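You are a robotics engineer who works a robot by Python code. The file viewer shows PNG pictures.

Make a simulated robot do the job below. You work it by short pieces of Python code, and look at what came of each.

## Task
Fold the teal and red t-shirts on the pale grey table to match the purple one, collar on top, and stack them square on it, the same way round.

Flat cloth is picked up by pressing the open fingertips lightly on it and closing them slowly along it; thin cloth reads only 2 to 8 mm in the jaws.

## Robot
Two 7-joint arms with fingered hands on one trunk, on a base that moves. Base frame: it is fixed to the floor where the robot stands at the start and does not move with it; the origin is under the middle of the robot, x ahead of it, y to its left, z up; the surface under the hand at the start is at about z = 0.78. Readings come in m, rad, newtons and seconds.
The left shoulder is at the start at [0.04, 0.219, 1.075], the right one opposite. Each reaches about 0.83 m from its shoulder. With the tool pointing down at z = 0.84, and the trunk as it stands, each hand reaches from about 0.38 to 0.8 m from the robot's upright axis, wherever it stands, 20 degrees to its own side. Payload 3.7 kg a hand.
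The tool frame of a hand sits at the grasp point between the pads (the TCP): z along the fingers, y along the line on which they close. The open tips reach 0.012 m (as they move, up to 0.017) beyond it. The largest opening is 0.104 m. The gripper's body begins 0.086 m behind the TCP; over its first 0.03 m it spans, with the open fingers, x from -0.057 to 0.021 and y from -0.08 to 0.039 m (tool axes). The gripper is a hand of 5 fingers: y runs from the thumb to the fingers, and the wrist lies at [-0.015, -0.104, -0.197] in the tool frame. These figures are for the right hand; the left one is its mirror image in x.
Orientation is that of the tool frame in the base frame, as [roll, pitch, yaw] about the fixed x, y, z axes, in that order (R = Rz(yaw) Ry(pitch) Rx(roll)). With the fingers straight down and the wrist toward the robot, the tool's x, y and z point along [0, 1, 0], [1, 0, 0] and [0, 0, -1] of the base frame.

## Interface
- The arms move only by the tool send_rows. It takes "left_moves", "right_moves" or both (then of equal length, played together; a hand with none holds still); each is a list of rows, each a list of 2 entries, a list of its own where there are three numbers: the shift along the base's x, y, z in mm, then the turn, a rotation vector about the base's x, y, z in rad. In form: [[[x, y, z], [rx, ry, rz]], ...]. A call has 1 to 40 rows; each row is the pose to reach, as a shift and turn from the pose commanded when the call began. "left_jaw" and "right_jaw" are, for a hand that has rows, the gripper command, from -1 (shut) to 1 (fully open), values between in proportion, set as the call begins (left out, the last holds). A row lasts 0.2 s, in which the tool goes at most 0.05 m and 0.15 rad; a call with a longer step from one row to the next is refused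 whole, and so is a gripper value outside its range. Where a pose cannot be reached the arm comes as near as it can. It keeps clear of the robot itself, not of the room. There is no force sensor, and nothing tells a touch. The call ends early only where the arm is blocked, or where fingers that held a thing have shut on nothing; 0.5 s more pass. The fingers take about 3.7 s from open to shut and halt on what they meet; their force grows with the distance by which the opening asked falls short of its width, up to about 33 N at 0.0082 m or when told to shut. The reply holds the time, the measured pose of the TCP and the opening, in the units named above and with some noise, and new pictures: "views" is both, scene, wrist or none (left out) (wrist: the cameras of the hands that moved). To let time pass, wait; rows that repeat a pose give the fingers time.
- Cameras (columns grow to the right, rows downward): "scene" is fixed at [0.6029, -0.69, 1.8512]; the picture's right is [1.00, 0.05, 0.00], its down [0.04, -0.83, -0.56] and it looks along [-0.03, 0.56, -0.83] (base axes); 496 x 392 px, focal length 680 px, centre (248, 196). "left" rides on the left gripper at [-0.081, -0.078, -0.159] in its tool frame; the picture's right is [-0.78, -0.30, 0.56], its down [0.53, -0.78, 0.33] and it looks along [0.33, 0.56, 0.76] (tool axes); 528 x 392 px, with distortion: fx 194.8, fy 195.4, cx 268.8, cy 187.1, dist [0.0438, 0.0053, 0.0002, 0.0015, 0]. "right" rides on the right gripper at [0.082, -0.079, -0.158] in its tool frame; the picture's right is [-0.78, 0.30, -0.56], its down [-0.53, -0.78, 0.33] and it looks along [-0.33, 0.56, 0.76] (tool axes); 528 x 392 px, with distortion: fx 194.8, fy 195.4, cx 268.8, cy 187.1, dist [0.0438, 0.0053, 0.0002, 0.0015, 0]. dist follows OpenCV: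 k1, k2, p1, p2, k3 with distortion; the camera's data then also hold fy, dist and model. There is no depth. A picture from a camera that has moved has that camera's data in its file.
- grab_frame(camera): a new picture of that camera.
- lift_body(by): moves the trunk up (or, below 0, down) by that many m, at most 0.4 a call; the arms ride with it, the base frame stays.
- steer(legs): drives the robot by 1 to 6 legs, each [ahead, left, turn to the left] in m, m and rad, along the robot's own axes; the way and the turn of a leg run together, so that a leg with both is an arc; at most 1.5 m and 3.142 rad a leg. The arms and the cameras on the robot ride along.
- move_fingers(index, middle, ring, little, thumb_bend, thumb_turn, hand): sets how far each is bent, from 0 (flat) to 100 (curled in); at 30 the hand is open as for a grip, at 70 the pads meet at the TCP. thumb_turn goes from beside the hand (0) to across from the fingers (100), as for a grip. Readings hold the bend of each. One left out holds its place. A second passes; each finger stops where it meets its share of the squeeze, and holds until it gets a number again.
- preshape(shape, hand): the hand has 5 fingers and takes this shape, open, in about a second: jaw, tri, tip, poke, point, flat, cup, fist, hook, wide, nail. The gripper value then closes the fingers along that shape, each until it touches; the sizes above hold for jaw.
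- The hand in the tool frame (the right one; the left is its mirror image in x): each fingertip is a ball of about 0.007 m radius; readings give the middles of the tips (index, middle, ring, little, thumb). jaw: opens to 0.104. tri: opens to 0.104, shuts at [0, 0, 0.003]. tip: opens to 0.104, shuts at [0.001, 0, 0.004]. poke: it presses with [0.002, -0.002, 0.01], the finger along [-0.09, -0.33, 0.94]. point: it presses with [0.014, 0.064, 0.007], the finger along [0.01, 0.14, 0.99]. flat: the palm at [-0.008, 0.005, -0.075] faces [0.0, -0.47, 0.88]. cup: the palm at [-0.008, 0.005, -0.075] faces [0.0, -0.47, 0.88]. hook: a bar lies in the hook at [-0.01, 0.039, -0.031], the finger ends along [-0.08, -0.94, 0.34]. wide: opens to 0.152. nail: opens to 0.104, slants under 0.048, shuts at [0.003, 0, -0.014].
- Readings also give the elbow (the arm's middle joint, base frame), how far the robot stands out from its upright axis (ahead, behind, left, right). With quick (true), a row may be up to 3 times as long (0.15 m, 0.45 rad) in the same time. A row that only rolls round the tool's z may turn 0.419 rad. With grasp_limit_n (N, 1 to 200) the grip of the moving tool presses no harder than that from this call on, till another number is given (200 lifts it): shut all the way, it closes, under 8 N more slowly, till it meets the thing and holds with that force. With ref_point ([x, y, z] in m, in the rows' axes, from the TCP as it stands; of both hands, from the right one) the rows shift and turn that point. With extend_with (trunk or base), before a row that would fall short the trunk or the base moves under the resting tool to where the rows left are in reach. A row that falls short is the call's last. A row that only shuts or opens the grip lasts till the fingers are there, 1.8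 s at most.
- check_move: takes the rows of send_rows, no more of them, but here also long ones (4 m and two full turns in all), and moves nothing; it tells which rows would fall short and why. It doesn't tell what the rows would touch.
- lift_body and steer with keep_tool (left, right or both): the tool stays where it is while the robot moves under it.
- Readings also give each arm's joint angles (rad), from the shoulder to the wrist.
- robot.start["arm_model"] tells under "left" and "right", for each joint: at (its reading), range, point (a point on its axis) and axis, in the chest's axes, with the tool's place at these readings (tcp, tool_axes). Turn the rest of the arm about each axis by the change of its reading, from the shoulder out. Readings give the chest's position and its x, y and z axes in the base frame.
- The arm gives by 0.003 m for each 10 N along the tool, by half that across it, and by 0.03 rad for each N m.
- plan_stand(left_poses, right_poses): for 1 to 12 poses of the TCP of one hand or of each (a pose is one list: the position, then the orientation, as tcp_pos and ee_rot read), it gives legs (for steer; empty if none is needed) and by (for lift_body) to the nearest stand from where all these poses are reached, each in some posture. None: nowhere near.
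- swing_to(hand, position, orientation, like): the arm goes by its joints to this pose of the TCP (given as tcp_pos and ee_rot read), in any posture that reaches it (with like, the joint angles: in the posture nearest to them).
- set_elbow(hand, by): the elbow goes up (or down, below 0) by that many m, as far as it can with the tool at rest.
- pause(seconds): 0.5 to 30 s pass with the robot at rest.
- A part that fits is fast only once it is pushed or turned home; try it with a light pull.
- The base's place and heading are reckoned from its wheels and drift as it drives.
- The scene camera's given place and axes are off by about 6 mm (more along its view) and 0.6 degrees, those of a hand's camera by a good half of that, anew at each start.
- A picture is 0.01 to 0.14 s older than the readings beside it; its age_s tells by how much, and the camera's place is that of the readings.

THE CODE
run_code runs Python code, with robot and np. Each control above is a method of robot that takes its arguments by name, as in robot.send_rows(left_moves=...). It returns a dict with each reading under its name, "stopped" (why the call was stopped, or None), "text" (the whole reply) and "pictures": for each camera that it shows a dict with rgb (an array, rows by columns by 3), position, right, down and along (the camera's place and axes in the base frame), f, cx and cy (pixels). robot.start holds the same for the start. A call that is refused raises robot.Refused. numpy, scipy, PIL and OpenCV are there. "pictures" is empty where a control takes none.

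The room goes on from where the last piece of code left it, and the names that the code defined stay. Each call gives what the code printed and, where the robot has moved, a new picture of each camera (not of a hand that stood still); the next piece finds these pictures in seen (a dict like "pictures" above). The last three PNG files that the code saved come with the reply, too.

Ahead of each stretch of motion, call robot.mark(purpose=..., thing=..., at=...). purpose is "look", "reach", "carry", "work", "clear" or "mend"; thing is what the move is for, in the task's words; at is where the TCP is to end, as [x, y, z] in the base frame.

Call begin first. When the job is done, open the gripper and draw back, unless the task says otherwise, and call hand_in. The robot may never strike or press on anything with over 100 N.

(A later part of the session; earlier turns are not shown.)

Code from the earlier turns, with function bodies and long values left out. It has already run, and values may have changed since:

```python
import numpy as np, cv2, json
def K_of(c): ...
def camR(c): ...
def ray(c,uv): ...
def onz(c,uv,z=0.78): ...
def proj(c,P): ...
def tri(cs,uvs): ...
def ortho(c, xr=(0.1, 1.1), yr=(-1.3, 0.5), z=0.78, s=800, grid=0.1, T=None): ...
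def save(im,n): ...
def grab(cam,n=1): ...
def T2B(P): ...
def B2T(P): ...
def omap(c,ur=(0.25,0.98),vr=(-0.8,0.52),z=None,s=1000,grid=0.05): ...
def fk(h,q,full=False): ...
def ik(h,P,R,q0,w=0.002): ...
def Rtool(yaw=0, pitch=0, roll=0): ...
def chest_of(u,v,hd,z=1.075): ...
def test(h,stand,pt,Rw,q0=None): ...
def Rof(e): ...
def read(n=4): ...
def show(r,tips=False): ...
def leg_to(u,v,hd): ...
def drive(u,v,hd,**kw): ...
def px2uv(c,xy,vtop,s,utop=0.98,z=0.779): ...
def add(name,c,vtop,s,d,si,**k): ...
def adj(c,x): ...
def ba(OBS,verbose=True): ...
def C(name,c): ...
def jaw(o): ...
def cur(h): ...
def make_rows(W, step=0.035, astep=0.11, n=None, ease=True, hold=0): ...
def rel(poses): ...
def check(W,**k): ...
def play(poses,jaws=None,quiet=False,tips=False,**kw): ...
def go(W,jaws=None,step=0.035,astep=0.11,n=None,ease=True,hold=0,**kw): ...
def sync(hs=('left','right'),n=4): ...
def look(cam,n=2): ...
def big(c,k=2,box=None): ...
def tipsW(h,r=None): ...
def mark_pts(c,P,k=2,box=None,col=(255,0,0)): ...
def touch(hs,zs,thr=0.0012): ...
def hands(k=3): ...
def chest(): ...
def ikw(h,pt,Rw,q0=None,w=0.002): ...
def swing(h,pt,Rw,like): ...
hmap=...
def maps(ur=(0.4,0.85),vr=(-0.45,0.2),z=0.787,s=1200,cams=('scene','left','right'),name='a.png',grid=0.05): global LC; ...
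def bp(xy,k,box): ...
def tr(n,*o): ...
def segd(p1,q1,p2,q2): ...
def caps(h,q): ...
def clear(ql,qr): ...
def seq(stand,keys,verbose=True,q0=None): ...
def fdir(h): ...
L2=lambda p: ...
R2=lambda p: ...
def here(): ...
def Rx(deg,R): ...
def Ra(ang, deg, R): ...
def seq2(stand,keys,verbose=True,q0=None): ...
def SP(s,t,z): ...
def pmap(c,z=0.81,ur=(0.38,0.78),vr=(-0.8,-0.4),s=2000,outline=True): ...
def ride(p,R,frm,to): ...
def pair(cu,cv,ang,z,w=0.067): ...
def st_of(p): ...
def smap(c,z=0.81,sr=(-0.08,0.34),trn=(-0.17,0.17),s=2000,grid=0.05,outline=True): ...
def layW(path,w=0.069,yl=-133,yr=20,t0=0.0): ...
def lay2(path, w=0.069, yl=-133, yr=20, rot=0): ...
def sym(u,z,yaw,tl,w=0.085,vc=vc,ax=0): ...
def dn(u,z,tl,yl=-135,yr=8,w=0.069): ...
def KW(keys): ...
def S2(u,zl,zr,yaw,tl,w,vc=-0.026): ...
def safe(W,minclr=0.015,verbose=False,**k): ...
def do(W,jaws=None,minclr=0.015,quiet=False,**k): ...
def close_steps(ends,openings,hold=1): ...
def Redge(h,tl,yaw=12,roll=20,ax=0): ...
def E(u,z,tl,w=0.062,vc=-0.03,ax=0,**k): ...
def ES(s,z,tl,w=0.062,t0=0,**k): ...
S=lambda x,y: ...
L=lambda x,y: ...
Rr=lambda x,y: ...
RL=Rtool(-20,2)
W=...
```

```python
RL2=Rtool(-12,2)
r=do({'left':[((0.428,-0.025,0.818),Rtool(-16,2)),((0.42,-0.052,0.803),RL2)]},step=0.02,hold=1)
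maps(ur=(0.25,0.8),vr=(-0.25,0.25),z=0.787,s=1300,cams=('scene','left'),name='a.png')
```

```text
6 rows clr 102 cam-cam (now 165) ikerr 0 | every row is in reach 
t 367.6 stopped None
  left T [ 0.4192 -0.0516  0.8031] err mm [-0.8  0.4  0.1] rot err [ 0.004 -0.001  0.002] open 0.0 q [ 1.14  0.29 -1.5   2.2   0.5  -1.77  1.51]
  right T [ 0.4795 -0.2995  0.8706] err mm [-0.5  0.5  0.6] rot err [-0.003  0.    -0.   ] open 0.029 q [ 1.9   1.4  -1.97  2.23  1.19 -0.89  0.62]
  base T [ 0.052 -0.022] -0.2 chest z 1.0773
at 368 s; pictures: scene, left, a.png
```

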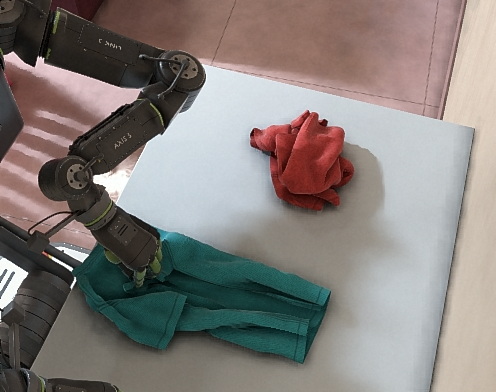

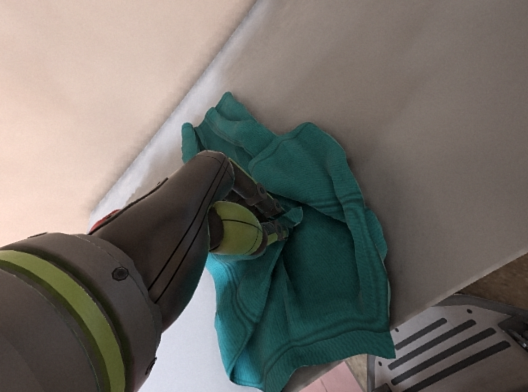

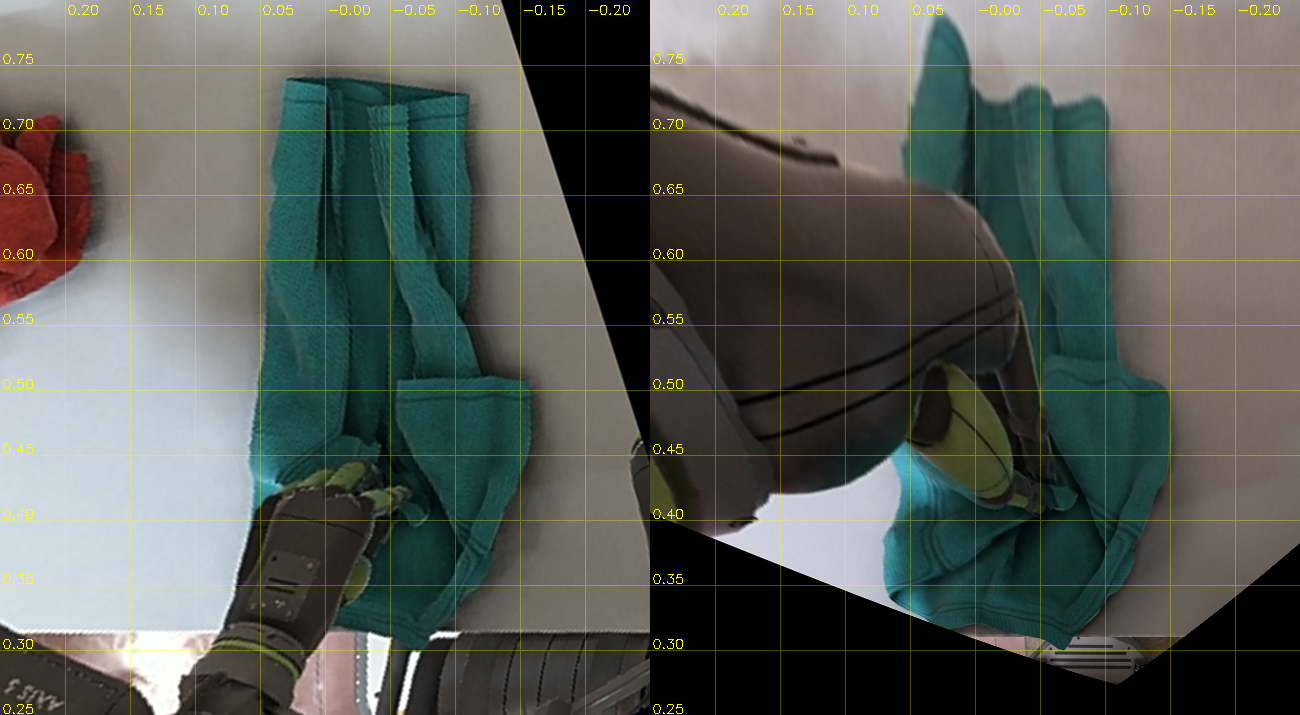

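```python
save(np.hstack([big(LC['scene'],4,(60,190,350,392)),big(LC['left'],3,(170,80,420,392))[:808]]),'a.png')
c=look('right',4); save(big(c,4,(0,0,300,220)),'b.png')
```

```text
at 368 s; pictures: a.png, b.png
```

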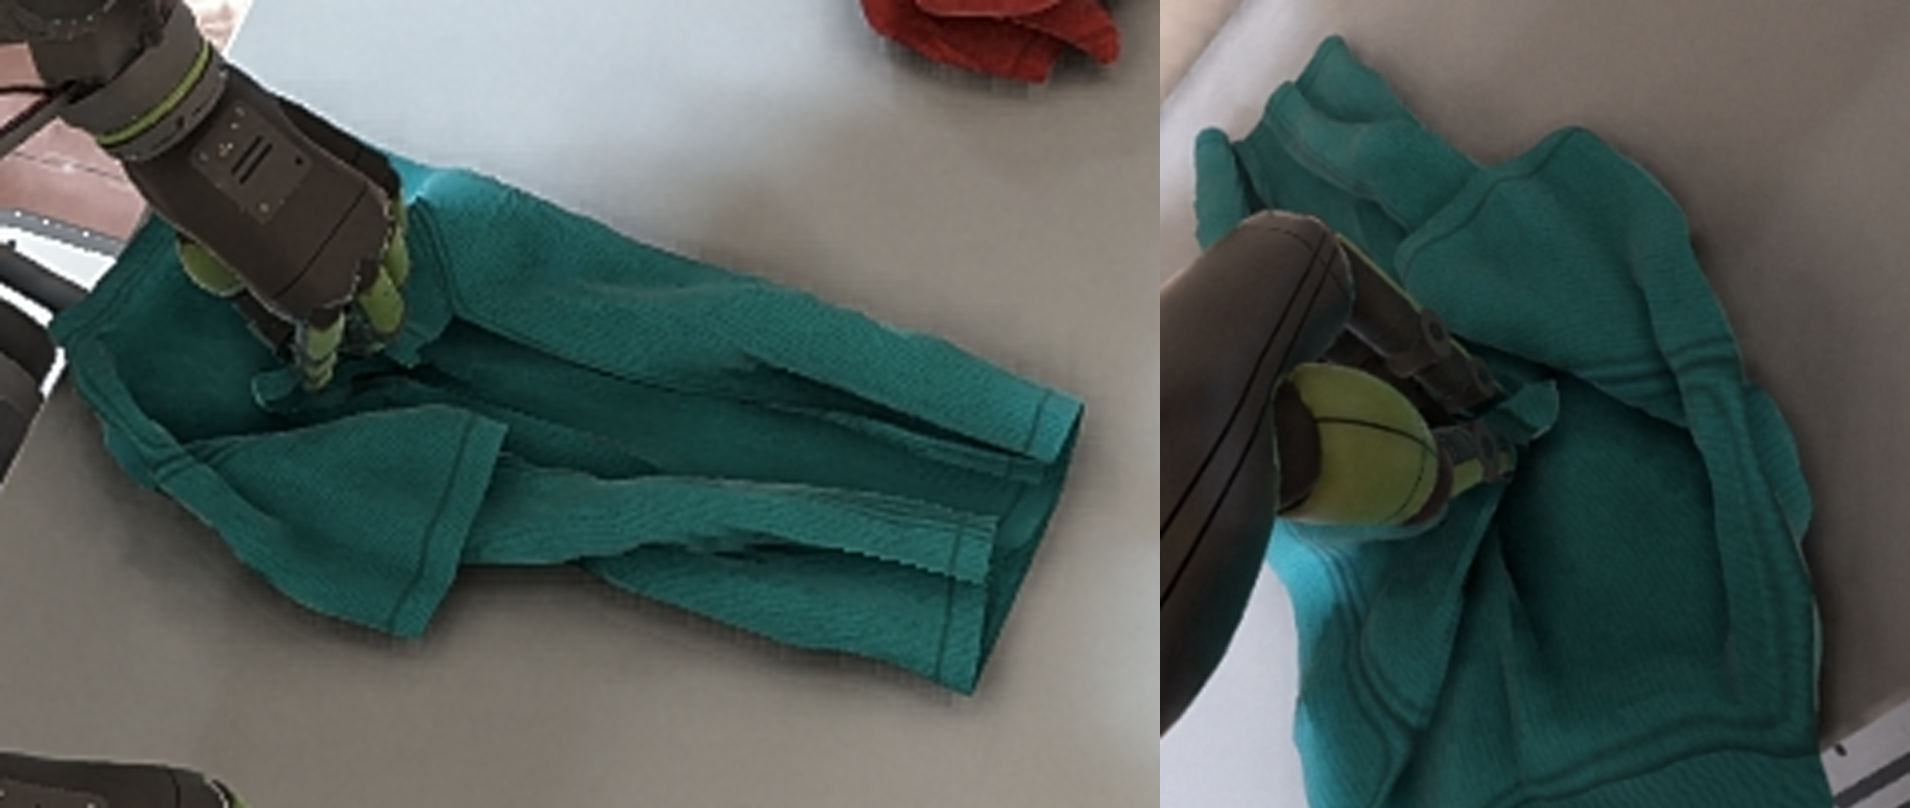

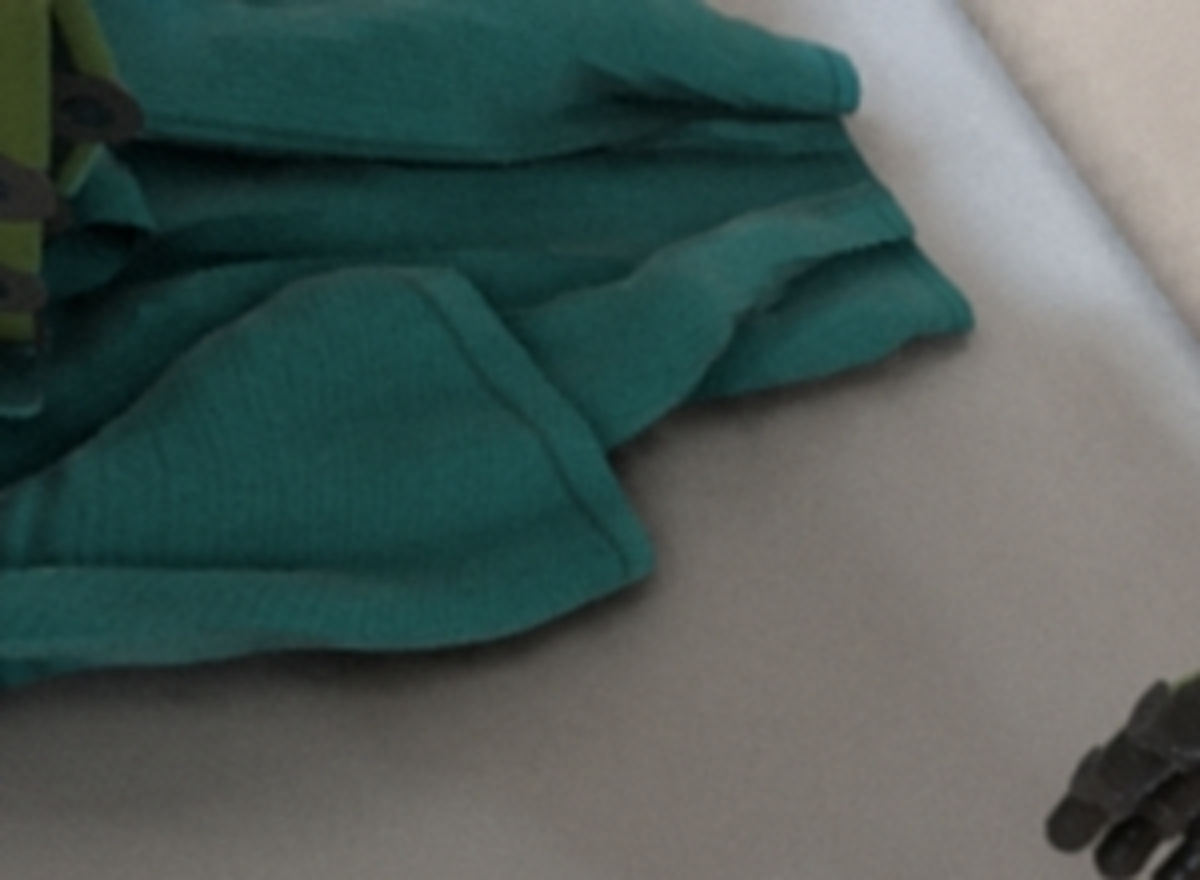

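```python
vc0=-0.03
def foldkeys(side,yc,yh,uc=0.43,uh=0.745,vc=vc0):
    sg=1 if side=='left' else -1
    ks=[]
    for f in [0,0.25,0.5,0.75,1]:
        a=np.pi*f
        pc=(uc,vc+sg*(0.09+0.135*np.cos(a)),0.79+0.12*np.sin(a))
        ph=(uh,vc+sg*(0.09+0.06*np.cos(a)),0.79+0.05*np.sin(a))
        A=(pc,Rtool(-sg*yc,2)); B=(ph,Rtool(sg*yh,2))
        ks.append([A,B] if side=='left' else [B,A])
    return ks
for st in [(0.052,-0.022,0,1.077),(0.10,-0.03,0,1.077),(0.08,-0.15,15,1.077),(0.06,-0.22,25,1.077)]:
    for yc,yh in [(20,0),(20,45),(20,80),(60,45),(60,80)]:
        print(st,yc,yh,seq2(st,foldkeys('left',yc,yh),False)[:3])
```

```text
(0.052, -0.022, 0, 1.077) 20 0 (np.float64(0.034), np.float64(0.025), np.float64(0.988))
(0.052, -0.022, 0, 1.077) 20 45 (np.float64(0.0314), np.float64(0.011), np.float64(0.988))
(0.052, -0.022, 0, 1.077) 20 80 (np.float64(0.0642), np.float64(0.024), np.float64(0.988))
(0.052, -0.022, 0, 1.077) 60 45 (np.float64(0.0314), np.float64(0.041), np.float64(0.953))
(0.052, -0.022, 0, 1.077) 60 80 (np.float64(0.0642), np.float64(0.059), np.float64(0.953))
(0.1, -0.03, 0, 1.077) 20 0 (np.float64(0.0336), np.float64(0.062), np.float64(1.021))
(0.1, -0.03, 0, 1.077) 20 45 (np.float64(0.0336), np.float64(0.085), np.float64(1.021))
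(0.1, -0.03, 0, 1.077) 20 80 (np.float64(0.0349), np.float64(0.038), np.float64(1.021))
(0.1, -0.03, 0, 1.077) 60 45 (np.float64(0.0028), np.float64(0.103), np.float64(0.963))
(0.1, -0.03, 0, 1.077) 60 80 (np.float64(0.0349), np.float64(0.07), np.float64(0.963))
(0.08, -0.15, 15, 1.077) 20 0 (np.float64(0.0338), np.float64(0.073), np.float64(0.969))
(0.08, -0.15, 15, 1.077) 20 45 (np.float64(0.0261), np.float64(0.081), np.float64(0.969))
(0.08, -0.15, 15, 1.077) 20 80 (np.float64(0.0475), np.float64(0.099), np.float64(0.969))
(0.08, -0.15, 15, 1.077) 60 45 (np.float64(0.0261), np.float64(0.078), np.float64(0.877))
(0.08, -0.15, 15, 1.077) 60 80 (np.float64(0.0475), np.float64(0.105), np.float64(0.877))
(0.06, -0.22, 25, 1.077) 20 0 (np.float64(0.0524), np.float64(0.043), np.float64(0.926))
(0.06, -0.22, 25, 1.077) 20 45 (np.float64(0.0377), np.float64(0.1), np.float64(0.926))
(0.06, -0.22, 25, 1.077) 20 80 (np.float64(0.061), np.float64(0.117), np.float64(0.926))
(0.06, -0.22, 25, 1.077) 60 45 (np.float64(0.0377), np.float64(0.098), np.float64(0.874))
(0.06, -0.22, 25, 1.077) 60 80 (np.float64(0.061), np.float64(0.113), np.float64(0.874))
at 368 s; pictures: none, as the robot has not moved
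```

```python
seq2((0.10,-0.03,0,1.077),foldkeys('left',20,45),True)
print()
seq2((0.10,-0.03,0,1.077),foldkeys('left',45,45),True)
print()
seq2((0.10,-0.03,0,1.077),foldkeys('right',45,45),True)
print([ (j['range']) for j in robot.start['arm_model']['left']['joints']] if 'joints' in robot.start['arm_model']['left'] else robot.start['arm_model']['left']['range'])
```

```text
l e=15 q=[ 1.2  1.4 -1.6  2.5  0.7 -0.9  1. ] el=[0.2  0.5  1.05] r e=3 q=[ 1.4 -0.4 -1.6  0.2  1.6 -0.8 -0.3] el=[ 0.42 -0.12  1.03] clr=141 fing-cam
 l e=34 q=[ 1.5  1.2 -1.5  2.5  1.1 -1.2  0.9] el=[0.26 0.48 1.07] r e=0 q=[ 1.5 -0.2 -1.6  0.5  1.6 -0.8 -0.1] el=[ 0.44 -0.16  1.05] clr=96 fing-cam
 l e=22 q=[ 1.7  0.8 -1.5  2.5  1.1 -1.5  1.4] el=[0.38 0.39 1.1 ] r e=0 q=[ 1.5 -0.  -1.6  0.7  1.6 -0.8 -0. ] el=[ 0.45 -0.22  1.06] clr=85 fing-cam
 l e=0 q=[ 1.6  0.4 -1.6  2.4  0.9 -1.6  1.7] el=[0.44 0.29 1.08] r e=0 q=[ 1.5  0.1 -1.6  0.9  1.6 -0.8 -0. ] el=[ 0.45 -0.26  1.05] clr=93 cam-up
 l e=0 q=[ 1.4  0.2 -1.8  2.2  0.6 -1.6  1.7] el=[0.45 0.24 1.02] r e=0 q=[ 1.4  0.1 -1.6  0.9  1.5 -0.7 -0.1] el=[ 0.45 -0.27  1.03] clr=88 cam-up

 l e=0 q=[ 1.1  1.5 -1.5  2.4  1.1 -0.7  0.3] el=[0.18 0.5  1.06] r e=3 q=[ 1.4 -0.4 -1.6  0.2  1.6 -0.8 -0.3] el=[ 0.42 -0.12  1.03] clr=140 fing-cam
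 l e=8 q=[ 1.4  1.4 -1.4  2.5  1.3 -0.9  0.4] el=[0.22 0.5  1.06] r e=0 q=[ 1.5 -0.2 -1.6  0.5  1.6 -0.8 -0.1] el=[ 0.44 -0.16  1.05] clr=111 fing-cam
 l e=9 q=[ 1.5  0.9 -1.4  2.5  1.2 -1.2  0.8] el=[0.34 0.44 1.07] r e=0 q=[ 1.5 -0.  -1.6  0.7  1.6 -0.8 -0. ] el=[ 0.45 -0.22  1.06] clr=95 fing-cam
 l e=0 q=[ 1.4  0.6 -1.5  2.4  0.9 -1.3  1.1] el=[0.42 0.34 1.04] r e=0 q=[ 1.5  0.1 -1.6  0.9  1.6 -0.8 -0. ] el=[ 0.45 -0.26  1.05] clr=108 fing-fore
 l e=0 q=[ 1.2  0.4 -1.6  2.2  0.6 -1.3  1.1] el=[0.42 0.3  0.98] r e=0 q=[ 1.4  0.1 -1.6  0.9  1.5 -0.7 -0.1] el=[ 0.45 -0.27  1.03] clr=123 palm-fore

 l e=4 q=[ 1.4 -0.4 -1.3  0.3  1.4 -0.8 -0.2] el=[0.42 0.06 1.02] r e=0 q=[ 1.7  1.5 -2.1  2.4  1.1 -0.6  0.3] el=[ 0.19 -0.56  1.07] clr=139 cam-fing
 l e=0 q=[ 1.4 -0.2 -1.3  0.5  1.3 -0.9 -0.1] el=[0.44 0.1  1.03] r e=7 q=[ 1.9  1.4 -2.   2.5  1.3 -0.8  0.4] el=[ 0.22 -0.56  1.1 ] clr=111 cam-fing
 l e=0 q=[ 1.4 -0.  -1.3  0.7  1.3 -0.9 -0. ] el=[0.45 0.16 1.03] r e=9 q=[ 2.   0.9 -1.9  2.5  1.3 -0.9  0.9] el=[ 0.33 -0.49  1.15] clr=94 cam-fing
 l e=0 q=[ 1.4  0.1 -1.3  0.9  1.3 -0.9 -0. ] el=[0.45 0.2  1.02] r e=0 q=[ 1.8  0.5 -1.8  2.4  0.9 -1.1  1.3] el=[ 0.41 -0.4   1.13] clr=99 fore-fing
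 l e=0 q=[ 1.3  0.1 -1.4  0.9  1.3 -0.9 -0.1] el=[0.45 0.21 1.  ] r e=0 q=[ 1.5  0.4 -1.9  2.3  0.6 -1.1  1.4] el=[ 0.44 -0.35  1.06] clr=112 fore-palm
[[-1.15192, 2.96706], [-0.40143, 2.56563], [-2.56563, 2.56563], [0.03491, 2.51327], [-2.86234, 2.86234], [-2.00713, 2.00713], [-3.00197, 3.00197]]
at 368 s; pictures: none, as the robot has not moved
```

```python
for side,sg in [('left',1),('right',-1)]:
  for u,v,hd in [(0.06,0.0,10),(0.06,0.0,20),(0.08,0.0,20),(0.06,0.06,15),(0.06,-0.06,15),(0.06,-0.06,25),(0.06,0.0,30)]:
    st=(u,vc0+sg*v,sg*hd,1.077)
    print(side,st,[tuple(float(x) for x in seq2(st,foldkeys(side,yc,yh),False)[:3]) for yc,yh in [(15,30),(15,70),(45,45)]])
```

```text
left (0.06, -0.03, 10, 1.077) [(0.0003, 0.078, 0.985), (0.0226, 0.014, 0.985), (0.0012, 0.102, 0.959)]
left (0.06, -0.03, 20, 1.077) [(0.0001, 0.078, 0.982), (0.0004, 0.065, 0.982), (0.0001, 0.102, 0.94)]
left (0.08, -0.03, 20, 1.077) [(0.0001, 0.078, 0.984), (0.0002, 0.073, 0.984), (0.0001, 0.102, 0.944)]
left (0.06, 0.03, 15, 1.077) [(0.0001, 0.046, 0.982), (0.0004, 0.028, 0.982), (0.0001, 0.101, 0.969)]
left (0.06, -0.09, 15, 1.077) [(0.0033, 0.109, 0.98), (0.0275, 0.049, 0.98), (0.0078, 0.102, 0.928)]
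left (0.06, -0.09, 25, 1.077) [(0.0001, 0.109, 0.974), (0.0011, 0.098, 0.974), (0.0002, 0.102, 0.911)]
left (0.06, -0.03, 30, 1.077) [(0.0001, 0.061, 0.98), (0.0002, 0.058, 0.98), (0.0001, 0.102, 0.929)]
right (0.06, -0.03, -10, 1.077) [(0.0003, 0.057, 0.978), (0.0229, 0.016, 1.027), (0.0014, 0.084, 0.968)]
right (0.06, -0.03, -20, 1.077) [(0.0001, 0.067, 0.985), (0.0004, 0.042, 0.959), (0.0002, 0.102, 0.973)]
right (0.08, -0.03, -20, 1.077) [(0.0001, 0.072, 0.986), (0.0002, 0.051, 0.952), (0.0001, 0.102, 0.975)]
right (0.06, -0.09, -15, 1.077) [(0.0001, 0.037, 0.983), (0.0004, 0.009, 0.964), (0.0001, 0.084, 0.97)]
right (0.06, 0.03, -15, 1.077) [(0.0038, 0.087, 0.978), (0.0278, 0.052, 1.026), (0.0082, 0.098, 0.97)]
right (0.06, 0.03, -25, 1.077) [(0.0001, 0.098, 0.985), (0.0011, 0.076, 0.957), (0.0002, 0.102, 0.975)]
right (0.06, -0.03, -30, 1.077) [(0.0001, 0.062, 0.991), (0.0002, 0.048, 0.957), (0.0001, 0.102, 0.983)]
at 368 s; pictures: none, as the robot has not moved
```

```python
robot.mark(purpose='mend',thing='teal t-shirt: open both sides flat again',at=T2B([0.472,-0.148,0.7888]).tolist())
RR=Rtool(72,2)
W={'left':[((0.42,0.0,0.865),Rtool(-16,2)),((0.42,0.07,0.895),Rtool(-22,2)),((0.42,0.13,0.88),Rtool(-28,2)),((0.42,0.17,0.85),Rtool(-30,2))],
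   'right':[((0.478,-0.27,0.865),Rtool(35,2)),((0.474,-0.20,0.85),Rtool(58,2)),((0.472,-0.152,0.822),RR),((0.472,-0.148,0.806),RR)]}
r=do(W,jaws={'right':0.034},step=0.03,hold=1)
maps(ur=(0.25,0.8),vr=(-0.25,0.25),z=0.785,s=1300,name='a.png')
```

```text
14 rows clr 105 cam-cam (now 101) ikerr 3 | every row is in reach 
t 371.5 stopped None
  left T [0.4196 0.1701 0.8511] err mm [-0.4  0.1  1.1] rot err [-0.    -0.001  0.006] open 0.0 q [ 1.06  1.28 -1.17  2.47  0.98 -1.09  0.74]
  right T [ 0.4715 -0.1474  0.8069] err mm [-0.5  0.6  0.9] rot err [-0.005  0.002  0.002] open 0.0323 q [ 1.69  0.95 -1.98  1.99  1.74 -0.61 -0.38]
  base T [ 0.052 -0.022] -0.2 chest z 1.0774
at 372 s; pictures: scene, right, left, a.png
```

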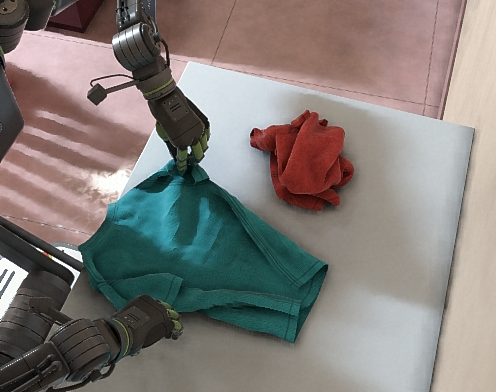

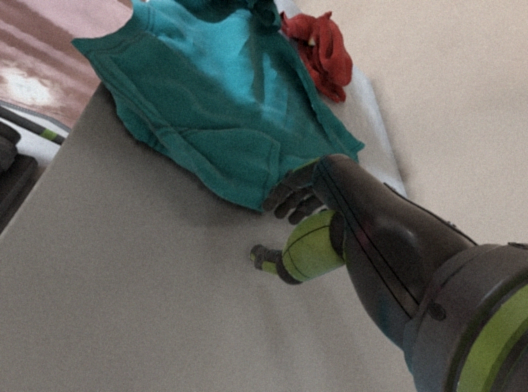

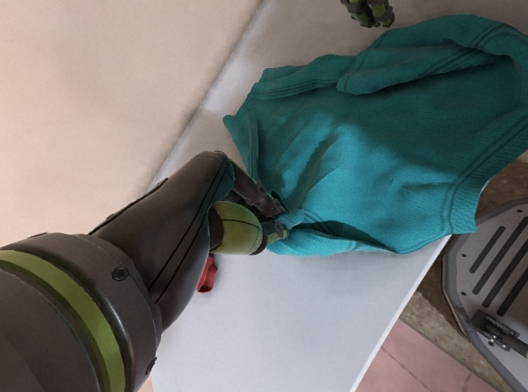

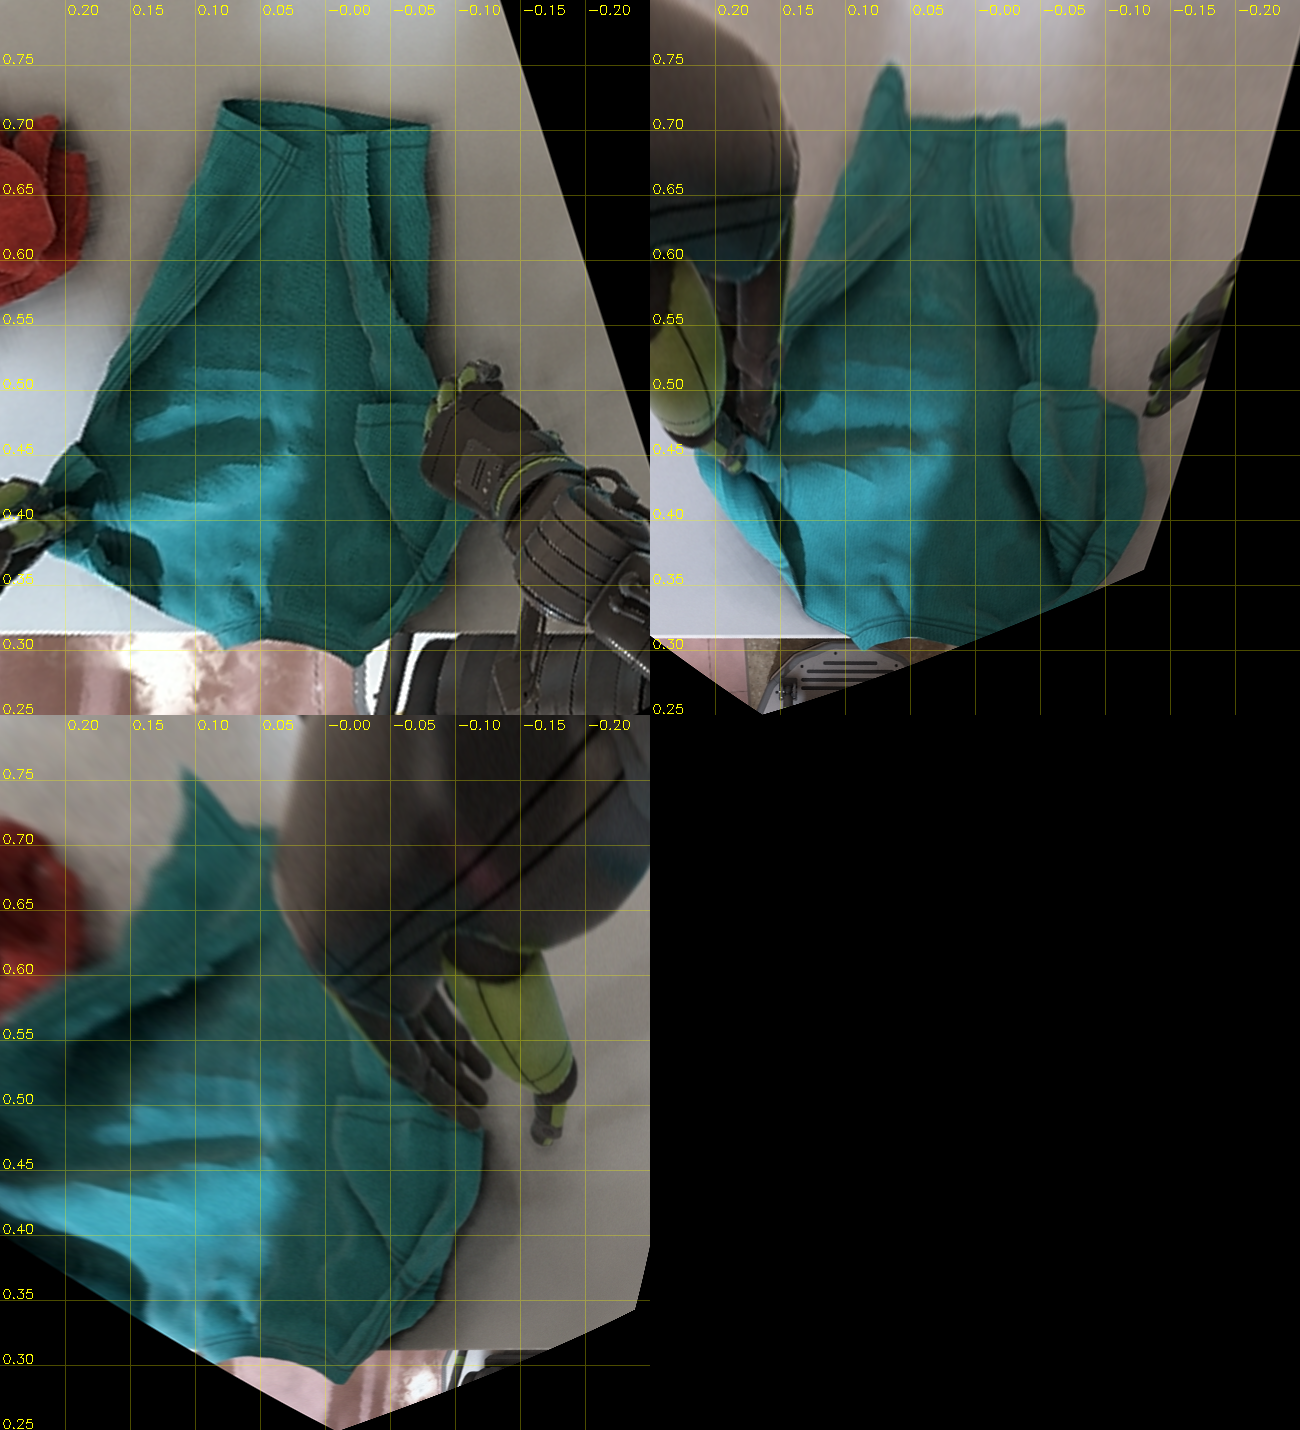

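```python
r=do({'right':[((0.455,-0.122,0.803),RR),((0.453,-0.119,0.7888),RR)]},step=0.015,hold=1)
hmap(0.785)
```

```text
5 rows clr 219 fing-fing (now 248) ikerr 0 | every row is in reach 
t 372.8 stopped None
  left T [0.4193 0.1702 0.8511] err mm [-0.7  0.2  1.1] rot err [-0.    -0.001  0.006] open 0.0 q [ 1.06  1.28 -1.17  2.47  0.98 -1.09  0.74]
  right T [ 0.4524 -0.1178  0.7913] err mm [-0.6  1.2  2.5] rot err [-0.003  0.001 -0.001] open 0.0327 q [ 1.69  0.88 -2.04  2.05  1.56 -0.53 -0.15]
  base T [ 0.052 -0.022] -0.2 chest z 1.0773
at 373 s; pictures: scene, right, hmap.png
```

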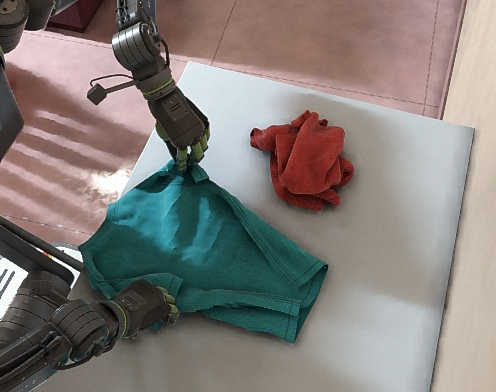

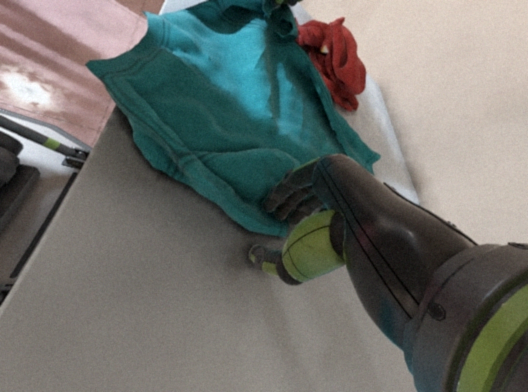

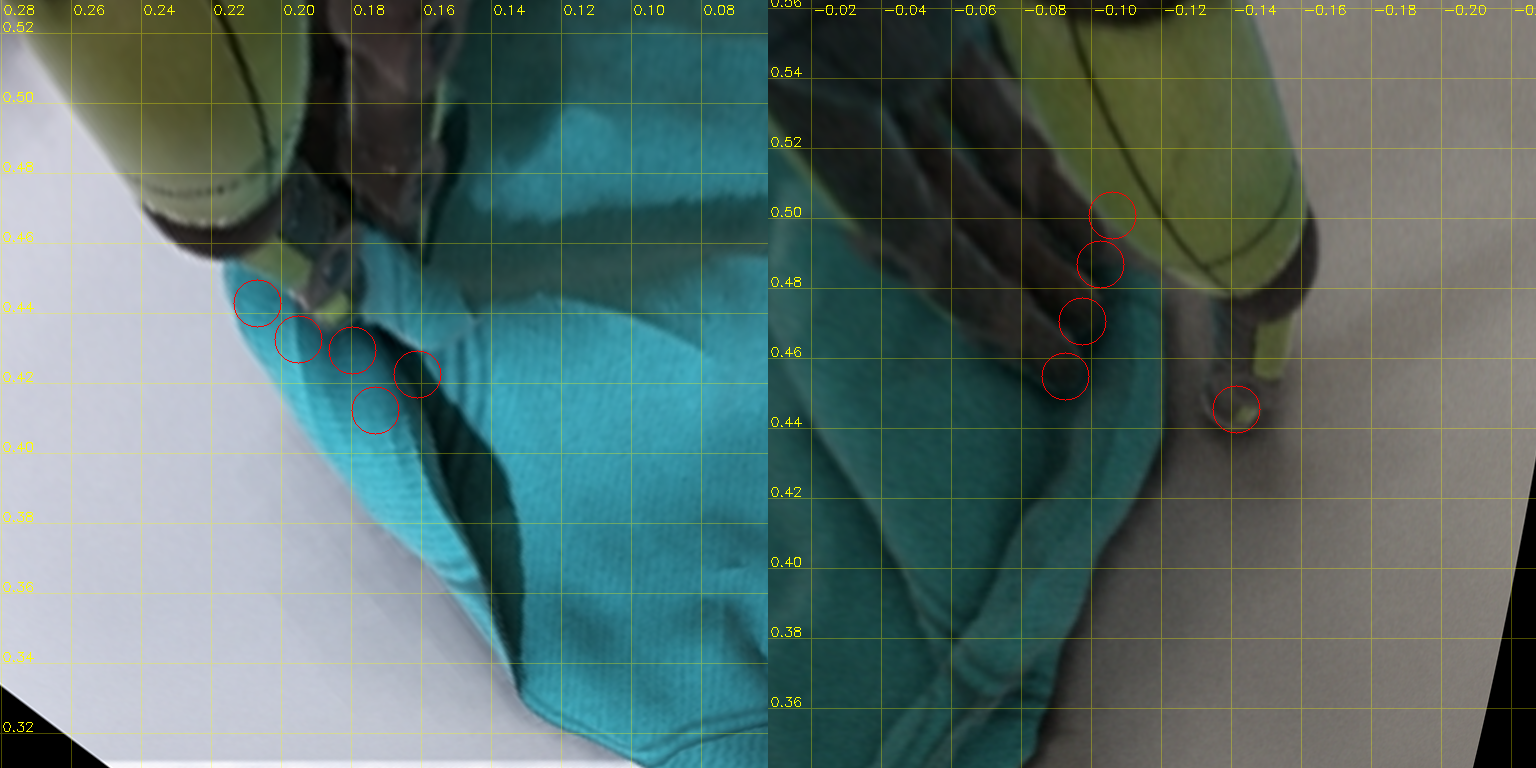

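```python
r=close_steps({'right':((0.453,-0.119,0.7892),RR)},[0.0])
r=do({'right':[((0.452,-0.125,0.81),Rtool(70,2)),((0.447,-0.145,0.835),Rtool(62,2))]},step=0.02,hold=1)
hands()
```

```text
0 375.1 {'right': (0.0, np.float64(2.2))} None
5 rows clr 221 fing-fing (now 219) ikerr 0 | every row is in reach 
t 376.6 stopped None
  left T [0.4196 0.1702 0.8509] err mm [-0.4  0.2  0.9] rot err [-0.    -0.001  0.006] open 0.0 q [ 1.06  1.28 -1.17  2.47  0.98 -1.09  0.74]
  right T [ 0.4458 -0.1443  0.8355] err mm [-1.2  0.7  0.5] rot err [-0.    -0.002 -0.003] open 0.0 q [ 1.79  1.02 -2.01  2.19  1.43 -0.62  0.13]
  base T [ 0.052 -0.022] -0.2 chest z 1.0772
at 377 s; pictures: scene, right, hands.png
```

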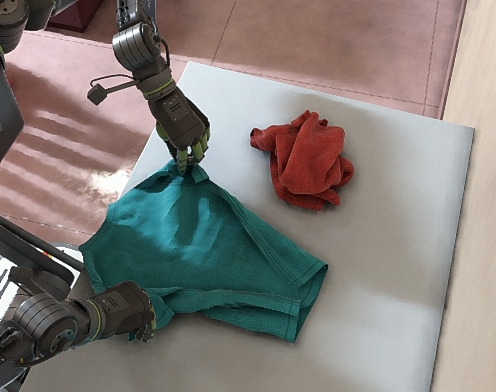

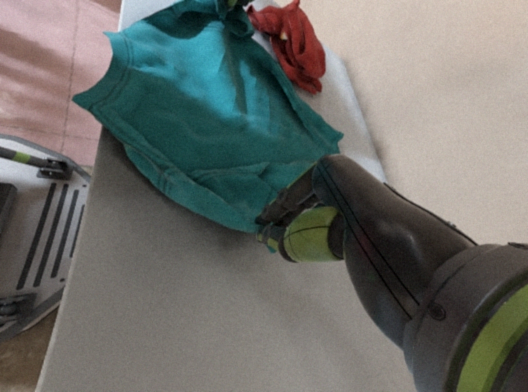

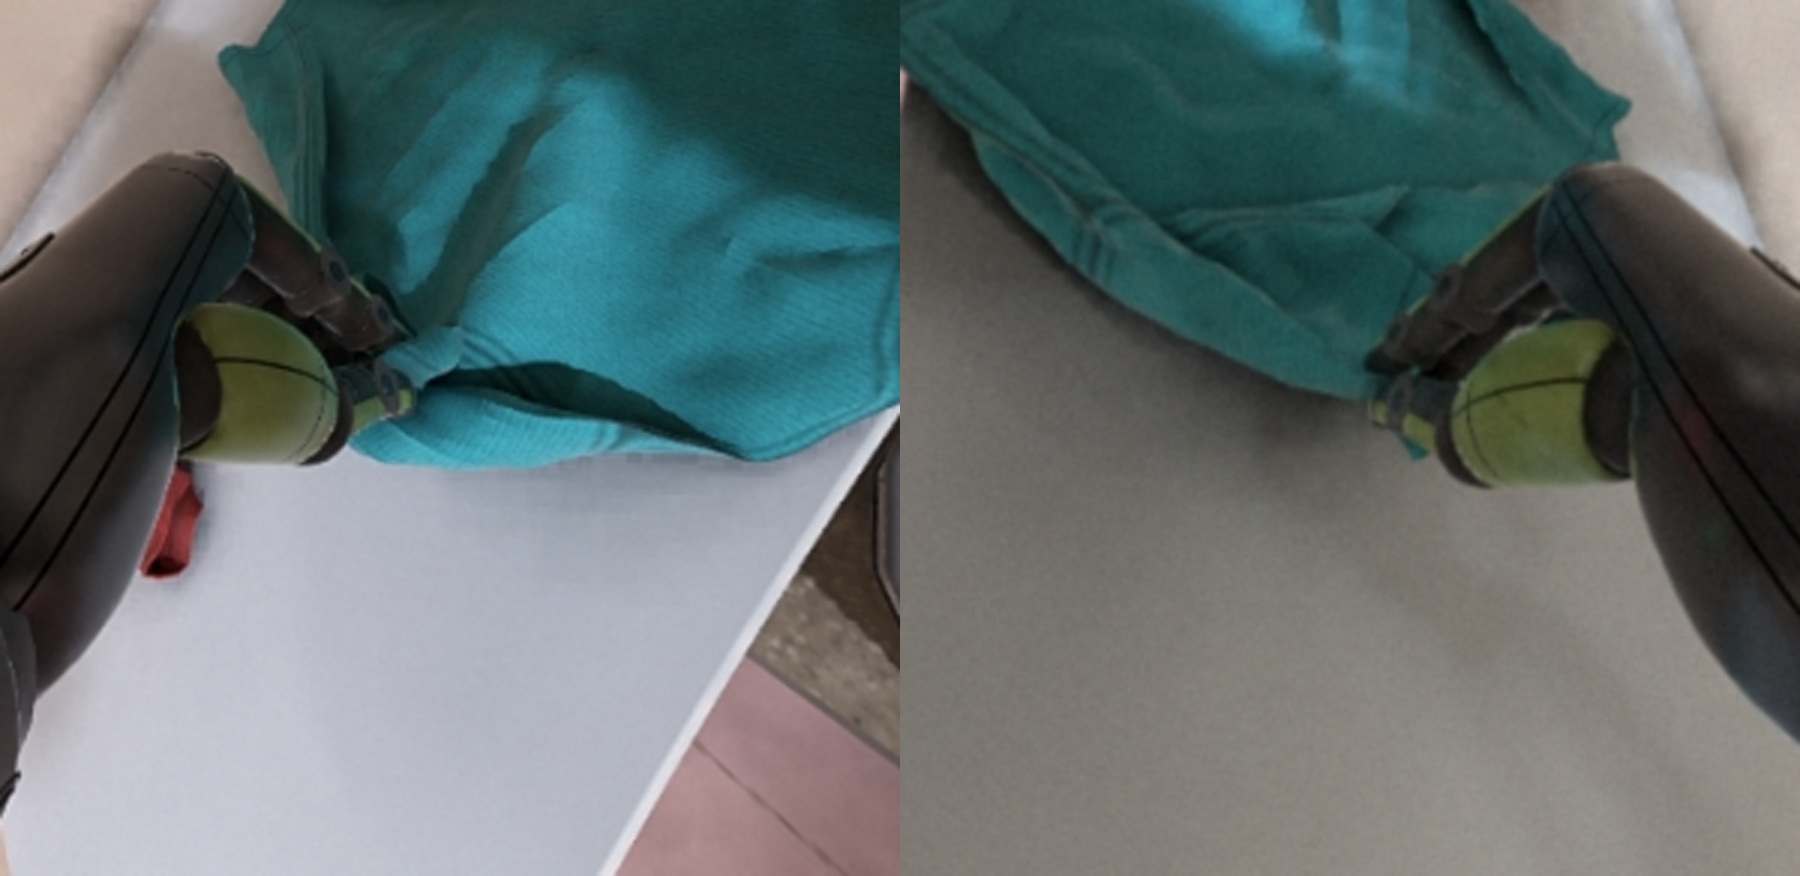

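```python
r=do({'left':[((0.42,0.172,0.842),Rtool(-30,2)),((0.42,0.178,0.825),Rtool(-30,2))],
      'right':[((0.43,-0.19,0.84),Rtool(45,2)),((0.415,-0.228,0.825),Rtool(30,2))]},step=0.02,hold=1)
maps(ur=(0.25,0.8),vr=(-0.28,0.25),z=0.785,s=1300,name='a.png')
```

```text
8 rows clr 253 fing-fing (now 245) ikerr 0 | every row is in reach 
t 379.0 stopped None
  left T [0.4198 0.1785 0.8252] err mm [-0.2  0.5  0.2] rot err [-0.    -0.001  0.006] open 0.0 q [ 0.99  1.31 -1.2   2.44  0.9  -1.01  0.72]
  right T [ 0.4141 -0.2273  0.8262] err mm [-0.9  0.7  1.2] rot err [-0.005  0.     0.001] open 0.0 q [ 1.72  1.34 -2.    2.45  0.88 -0.84  0.83]
  base T [ 0.052 -0.022] -0.2 chest z 1.0772
at 380 s; pictures: scene, right, left, a.png
```

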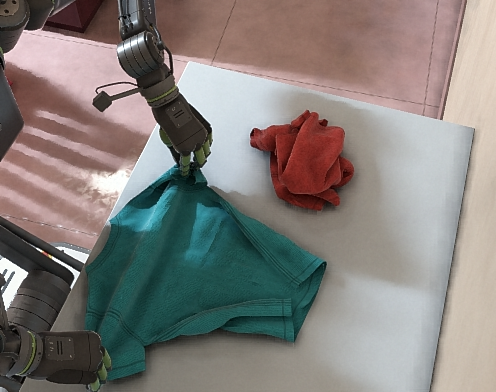

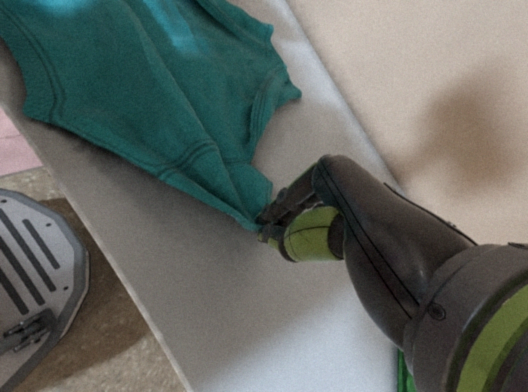

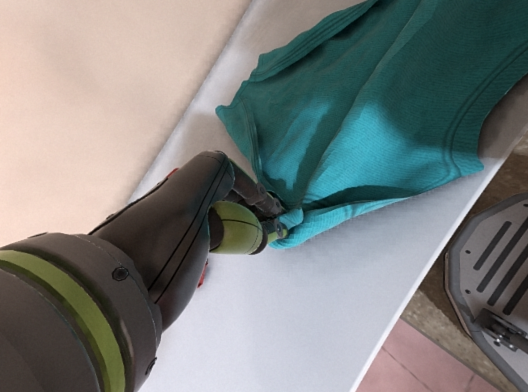

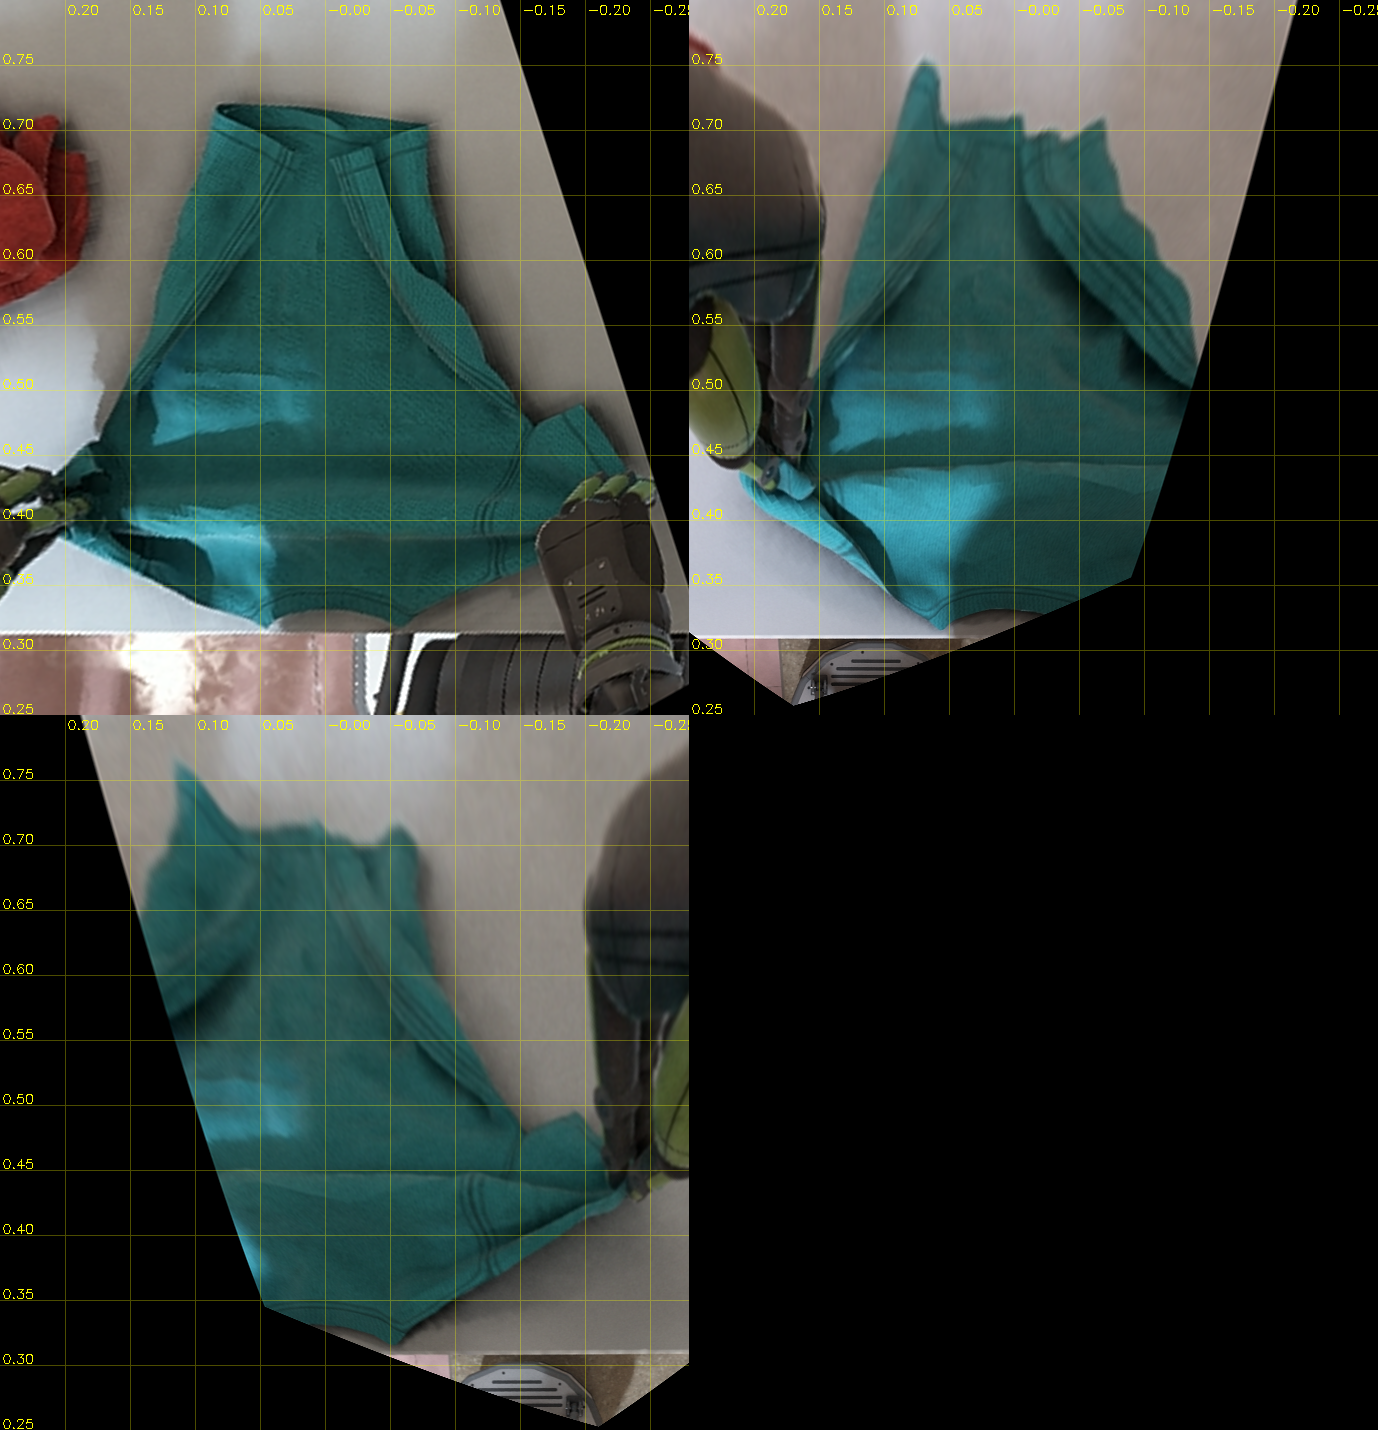

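```python
robot.mark(purpose='work',thing='teal t-shirt: fold the left side in',at=T2B([0.40,-0.018,0.802]).tolist())
W={'left':[((0.415,0.15,0.85),Rtool(-32,2)),((0.41,0.08,0.875),Rtool(-30,2)),((0.403,0.015,0.848),Rtool(-22,2)),((0.40,-0.018,0.803),Rtool(-15,2))],
   'right':[((0.41,-0.226,0.815),Rtool(34,2)),((0.405,-0.226,0.805),Rtool(38,2)),((0.402,-0.226,0.80),Rtool(40,2)),((0.402,-0.226,0.80),Rtool(40,2))]}
r=do(W,step=0.025,hold=1)
maps(ur=(0.25,0.8),vr=(-0.28,0.25),z=0.785,s=1300,name='a.png')
```

```text
13 rows clr 87 cam-cam (now 292) ikerr 5 | every row is in reach 
t 382.9 stopped None
  left T [ 0.4001 -0.0176  0.8039] err mm [0.1 0.4 0.9] rot err [-0.001 -0.004 -0.   ] open 0.0 q [ 1.08  0.41 -1.48  2.34  0.47 -1.76  1.45]
  right T [ 0.4015 -0.2256  0.8002] err mm [-0.5  0.4  0.2] rot err [-0.004  0.001 -0.002] open 0.0 q [ 1.72  1.36 -2.1   2.42  0.92 -0.69  0.61]
  base T [ 0.052 -0.022] -0.2 chest z 1.0765
at 383 s; pictures: scene, right, left, a.png
```

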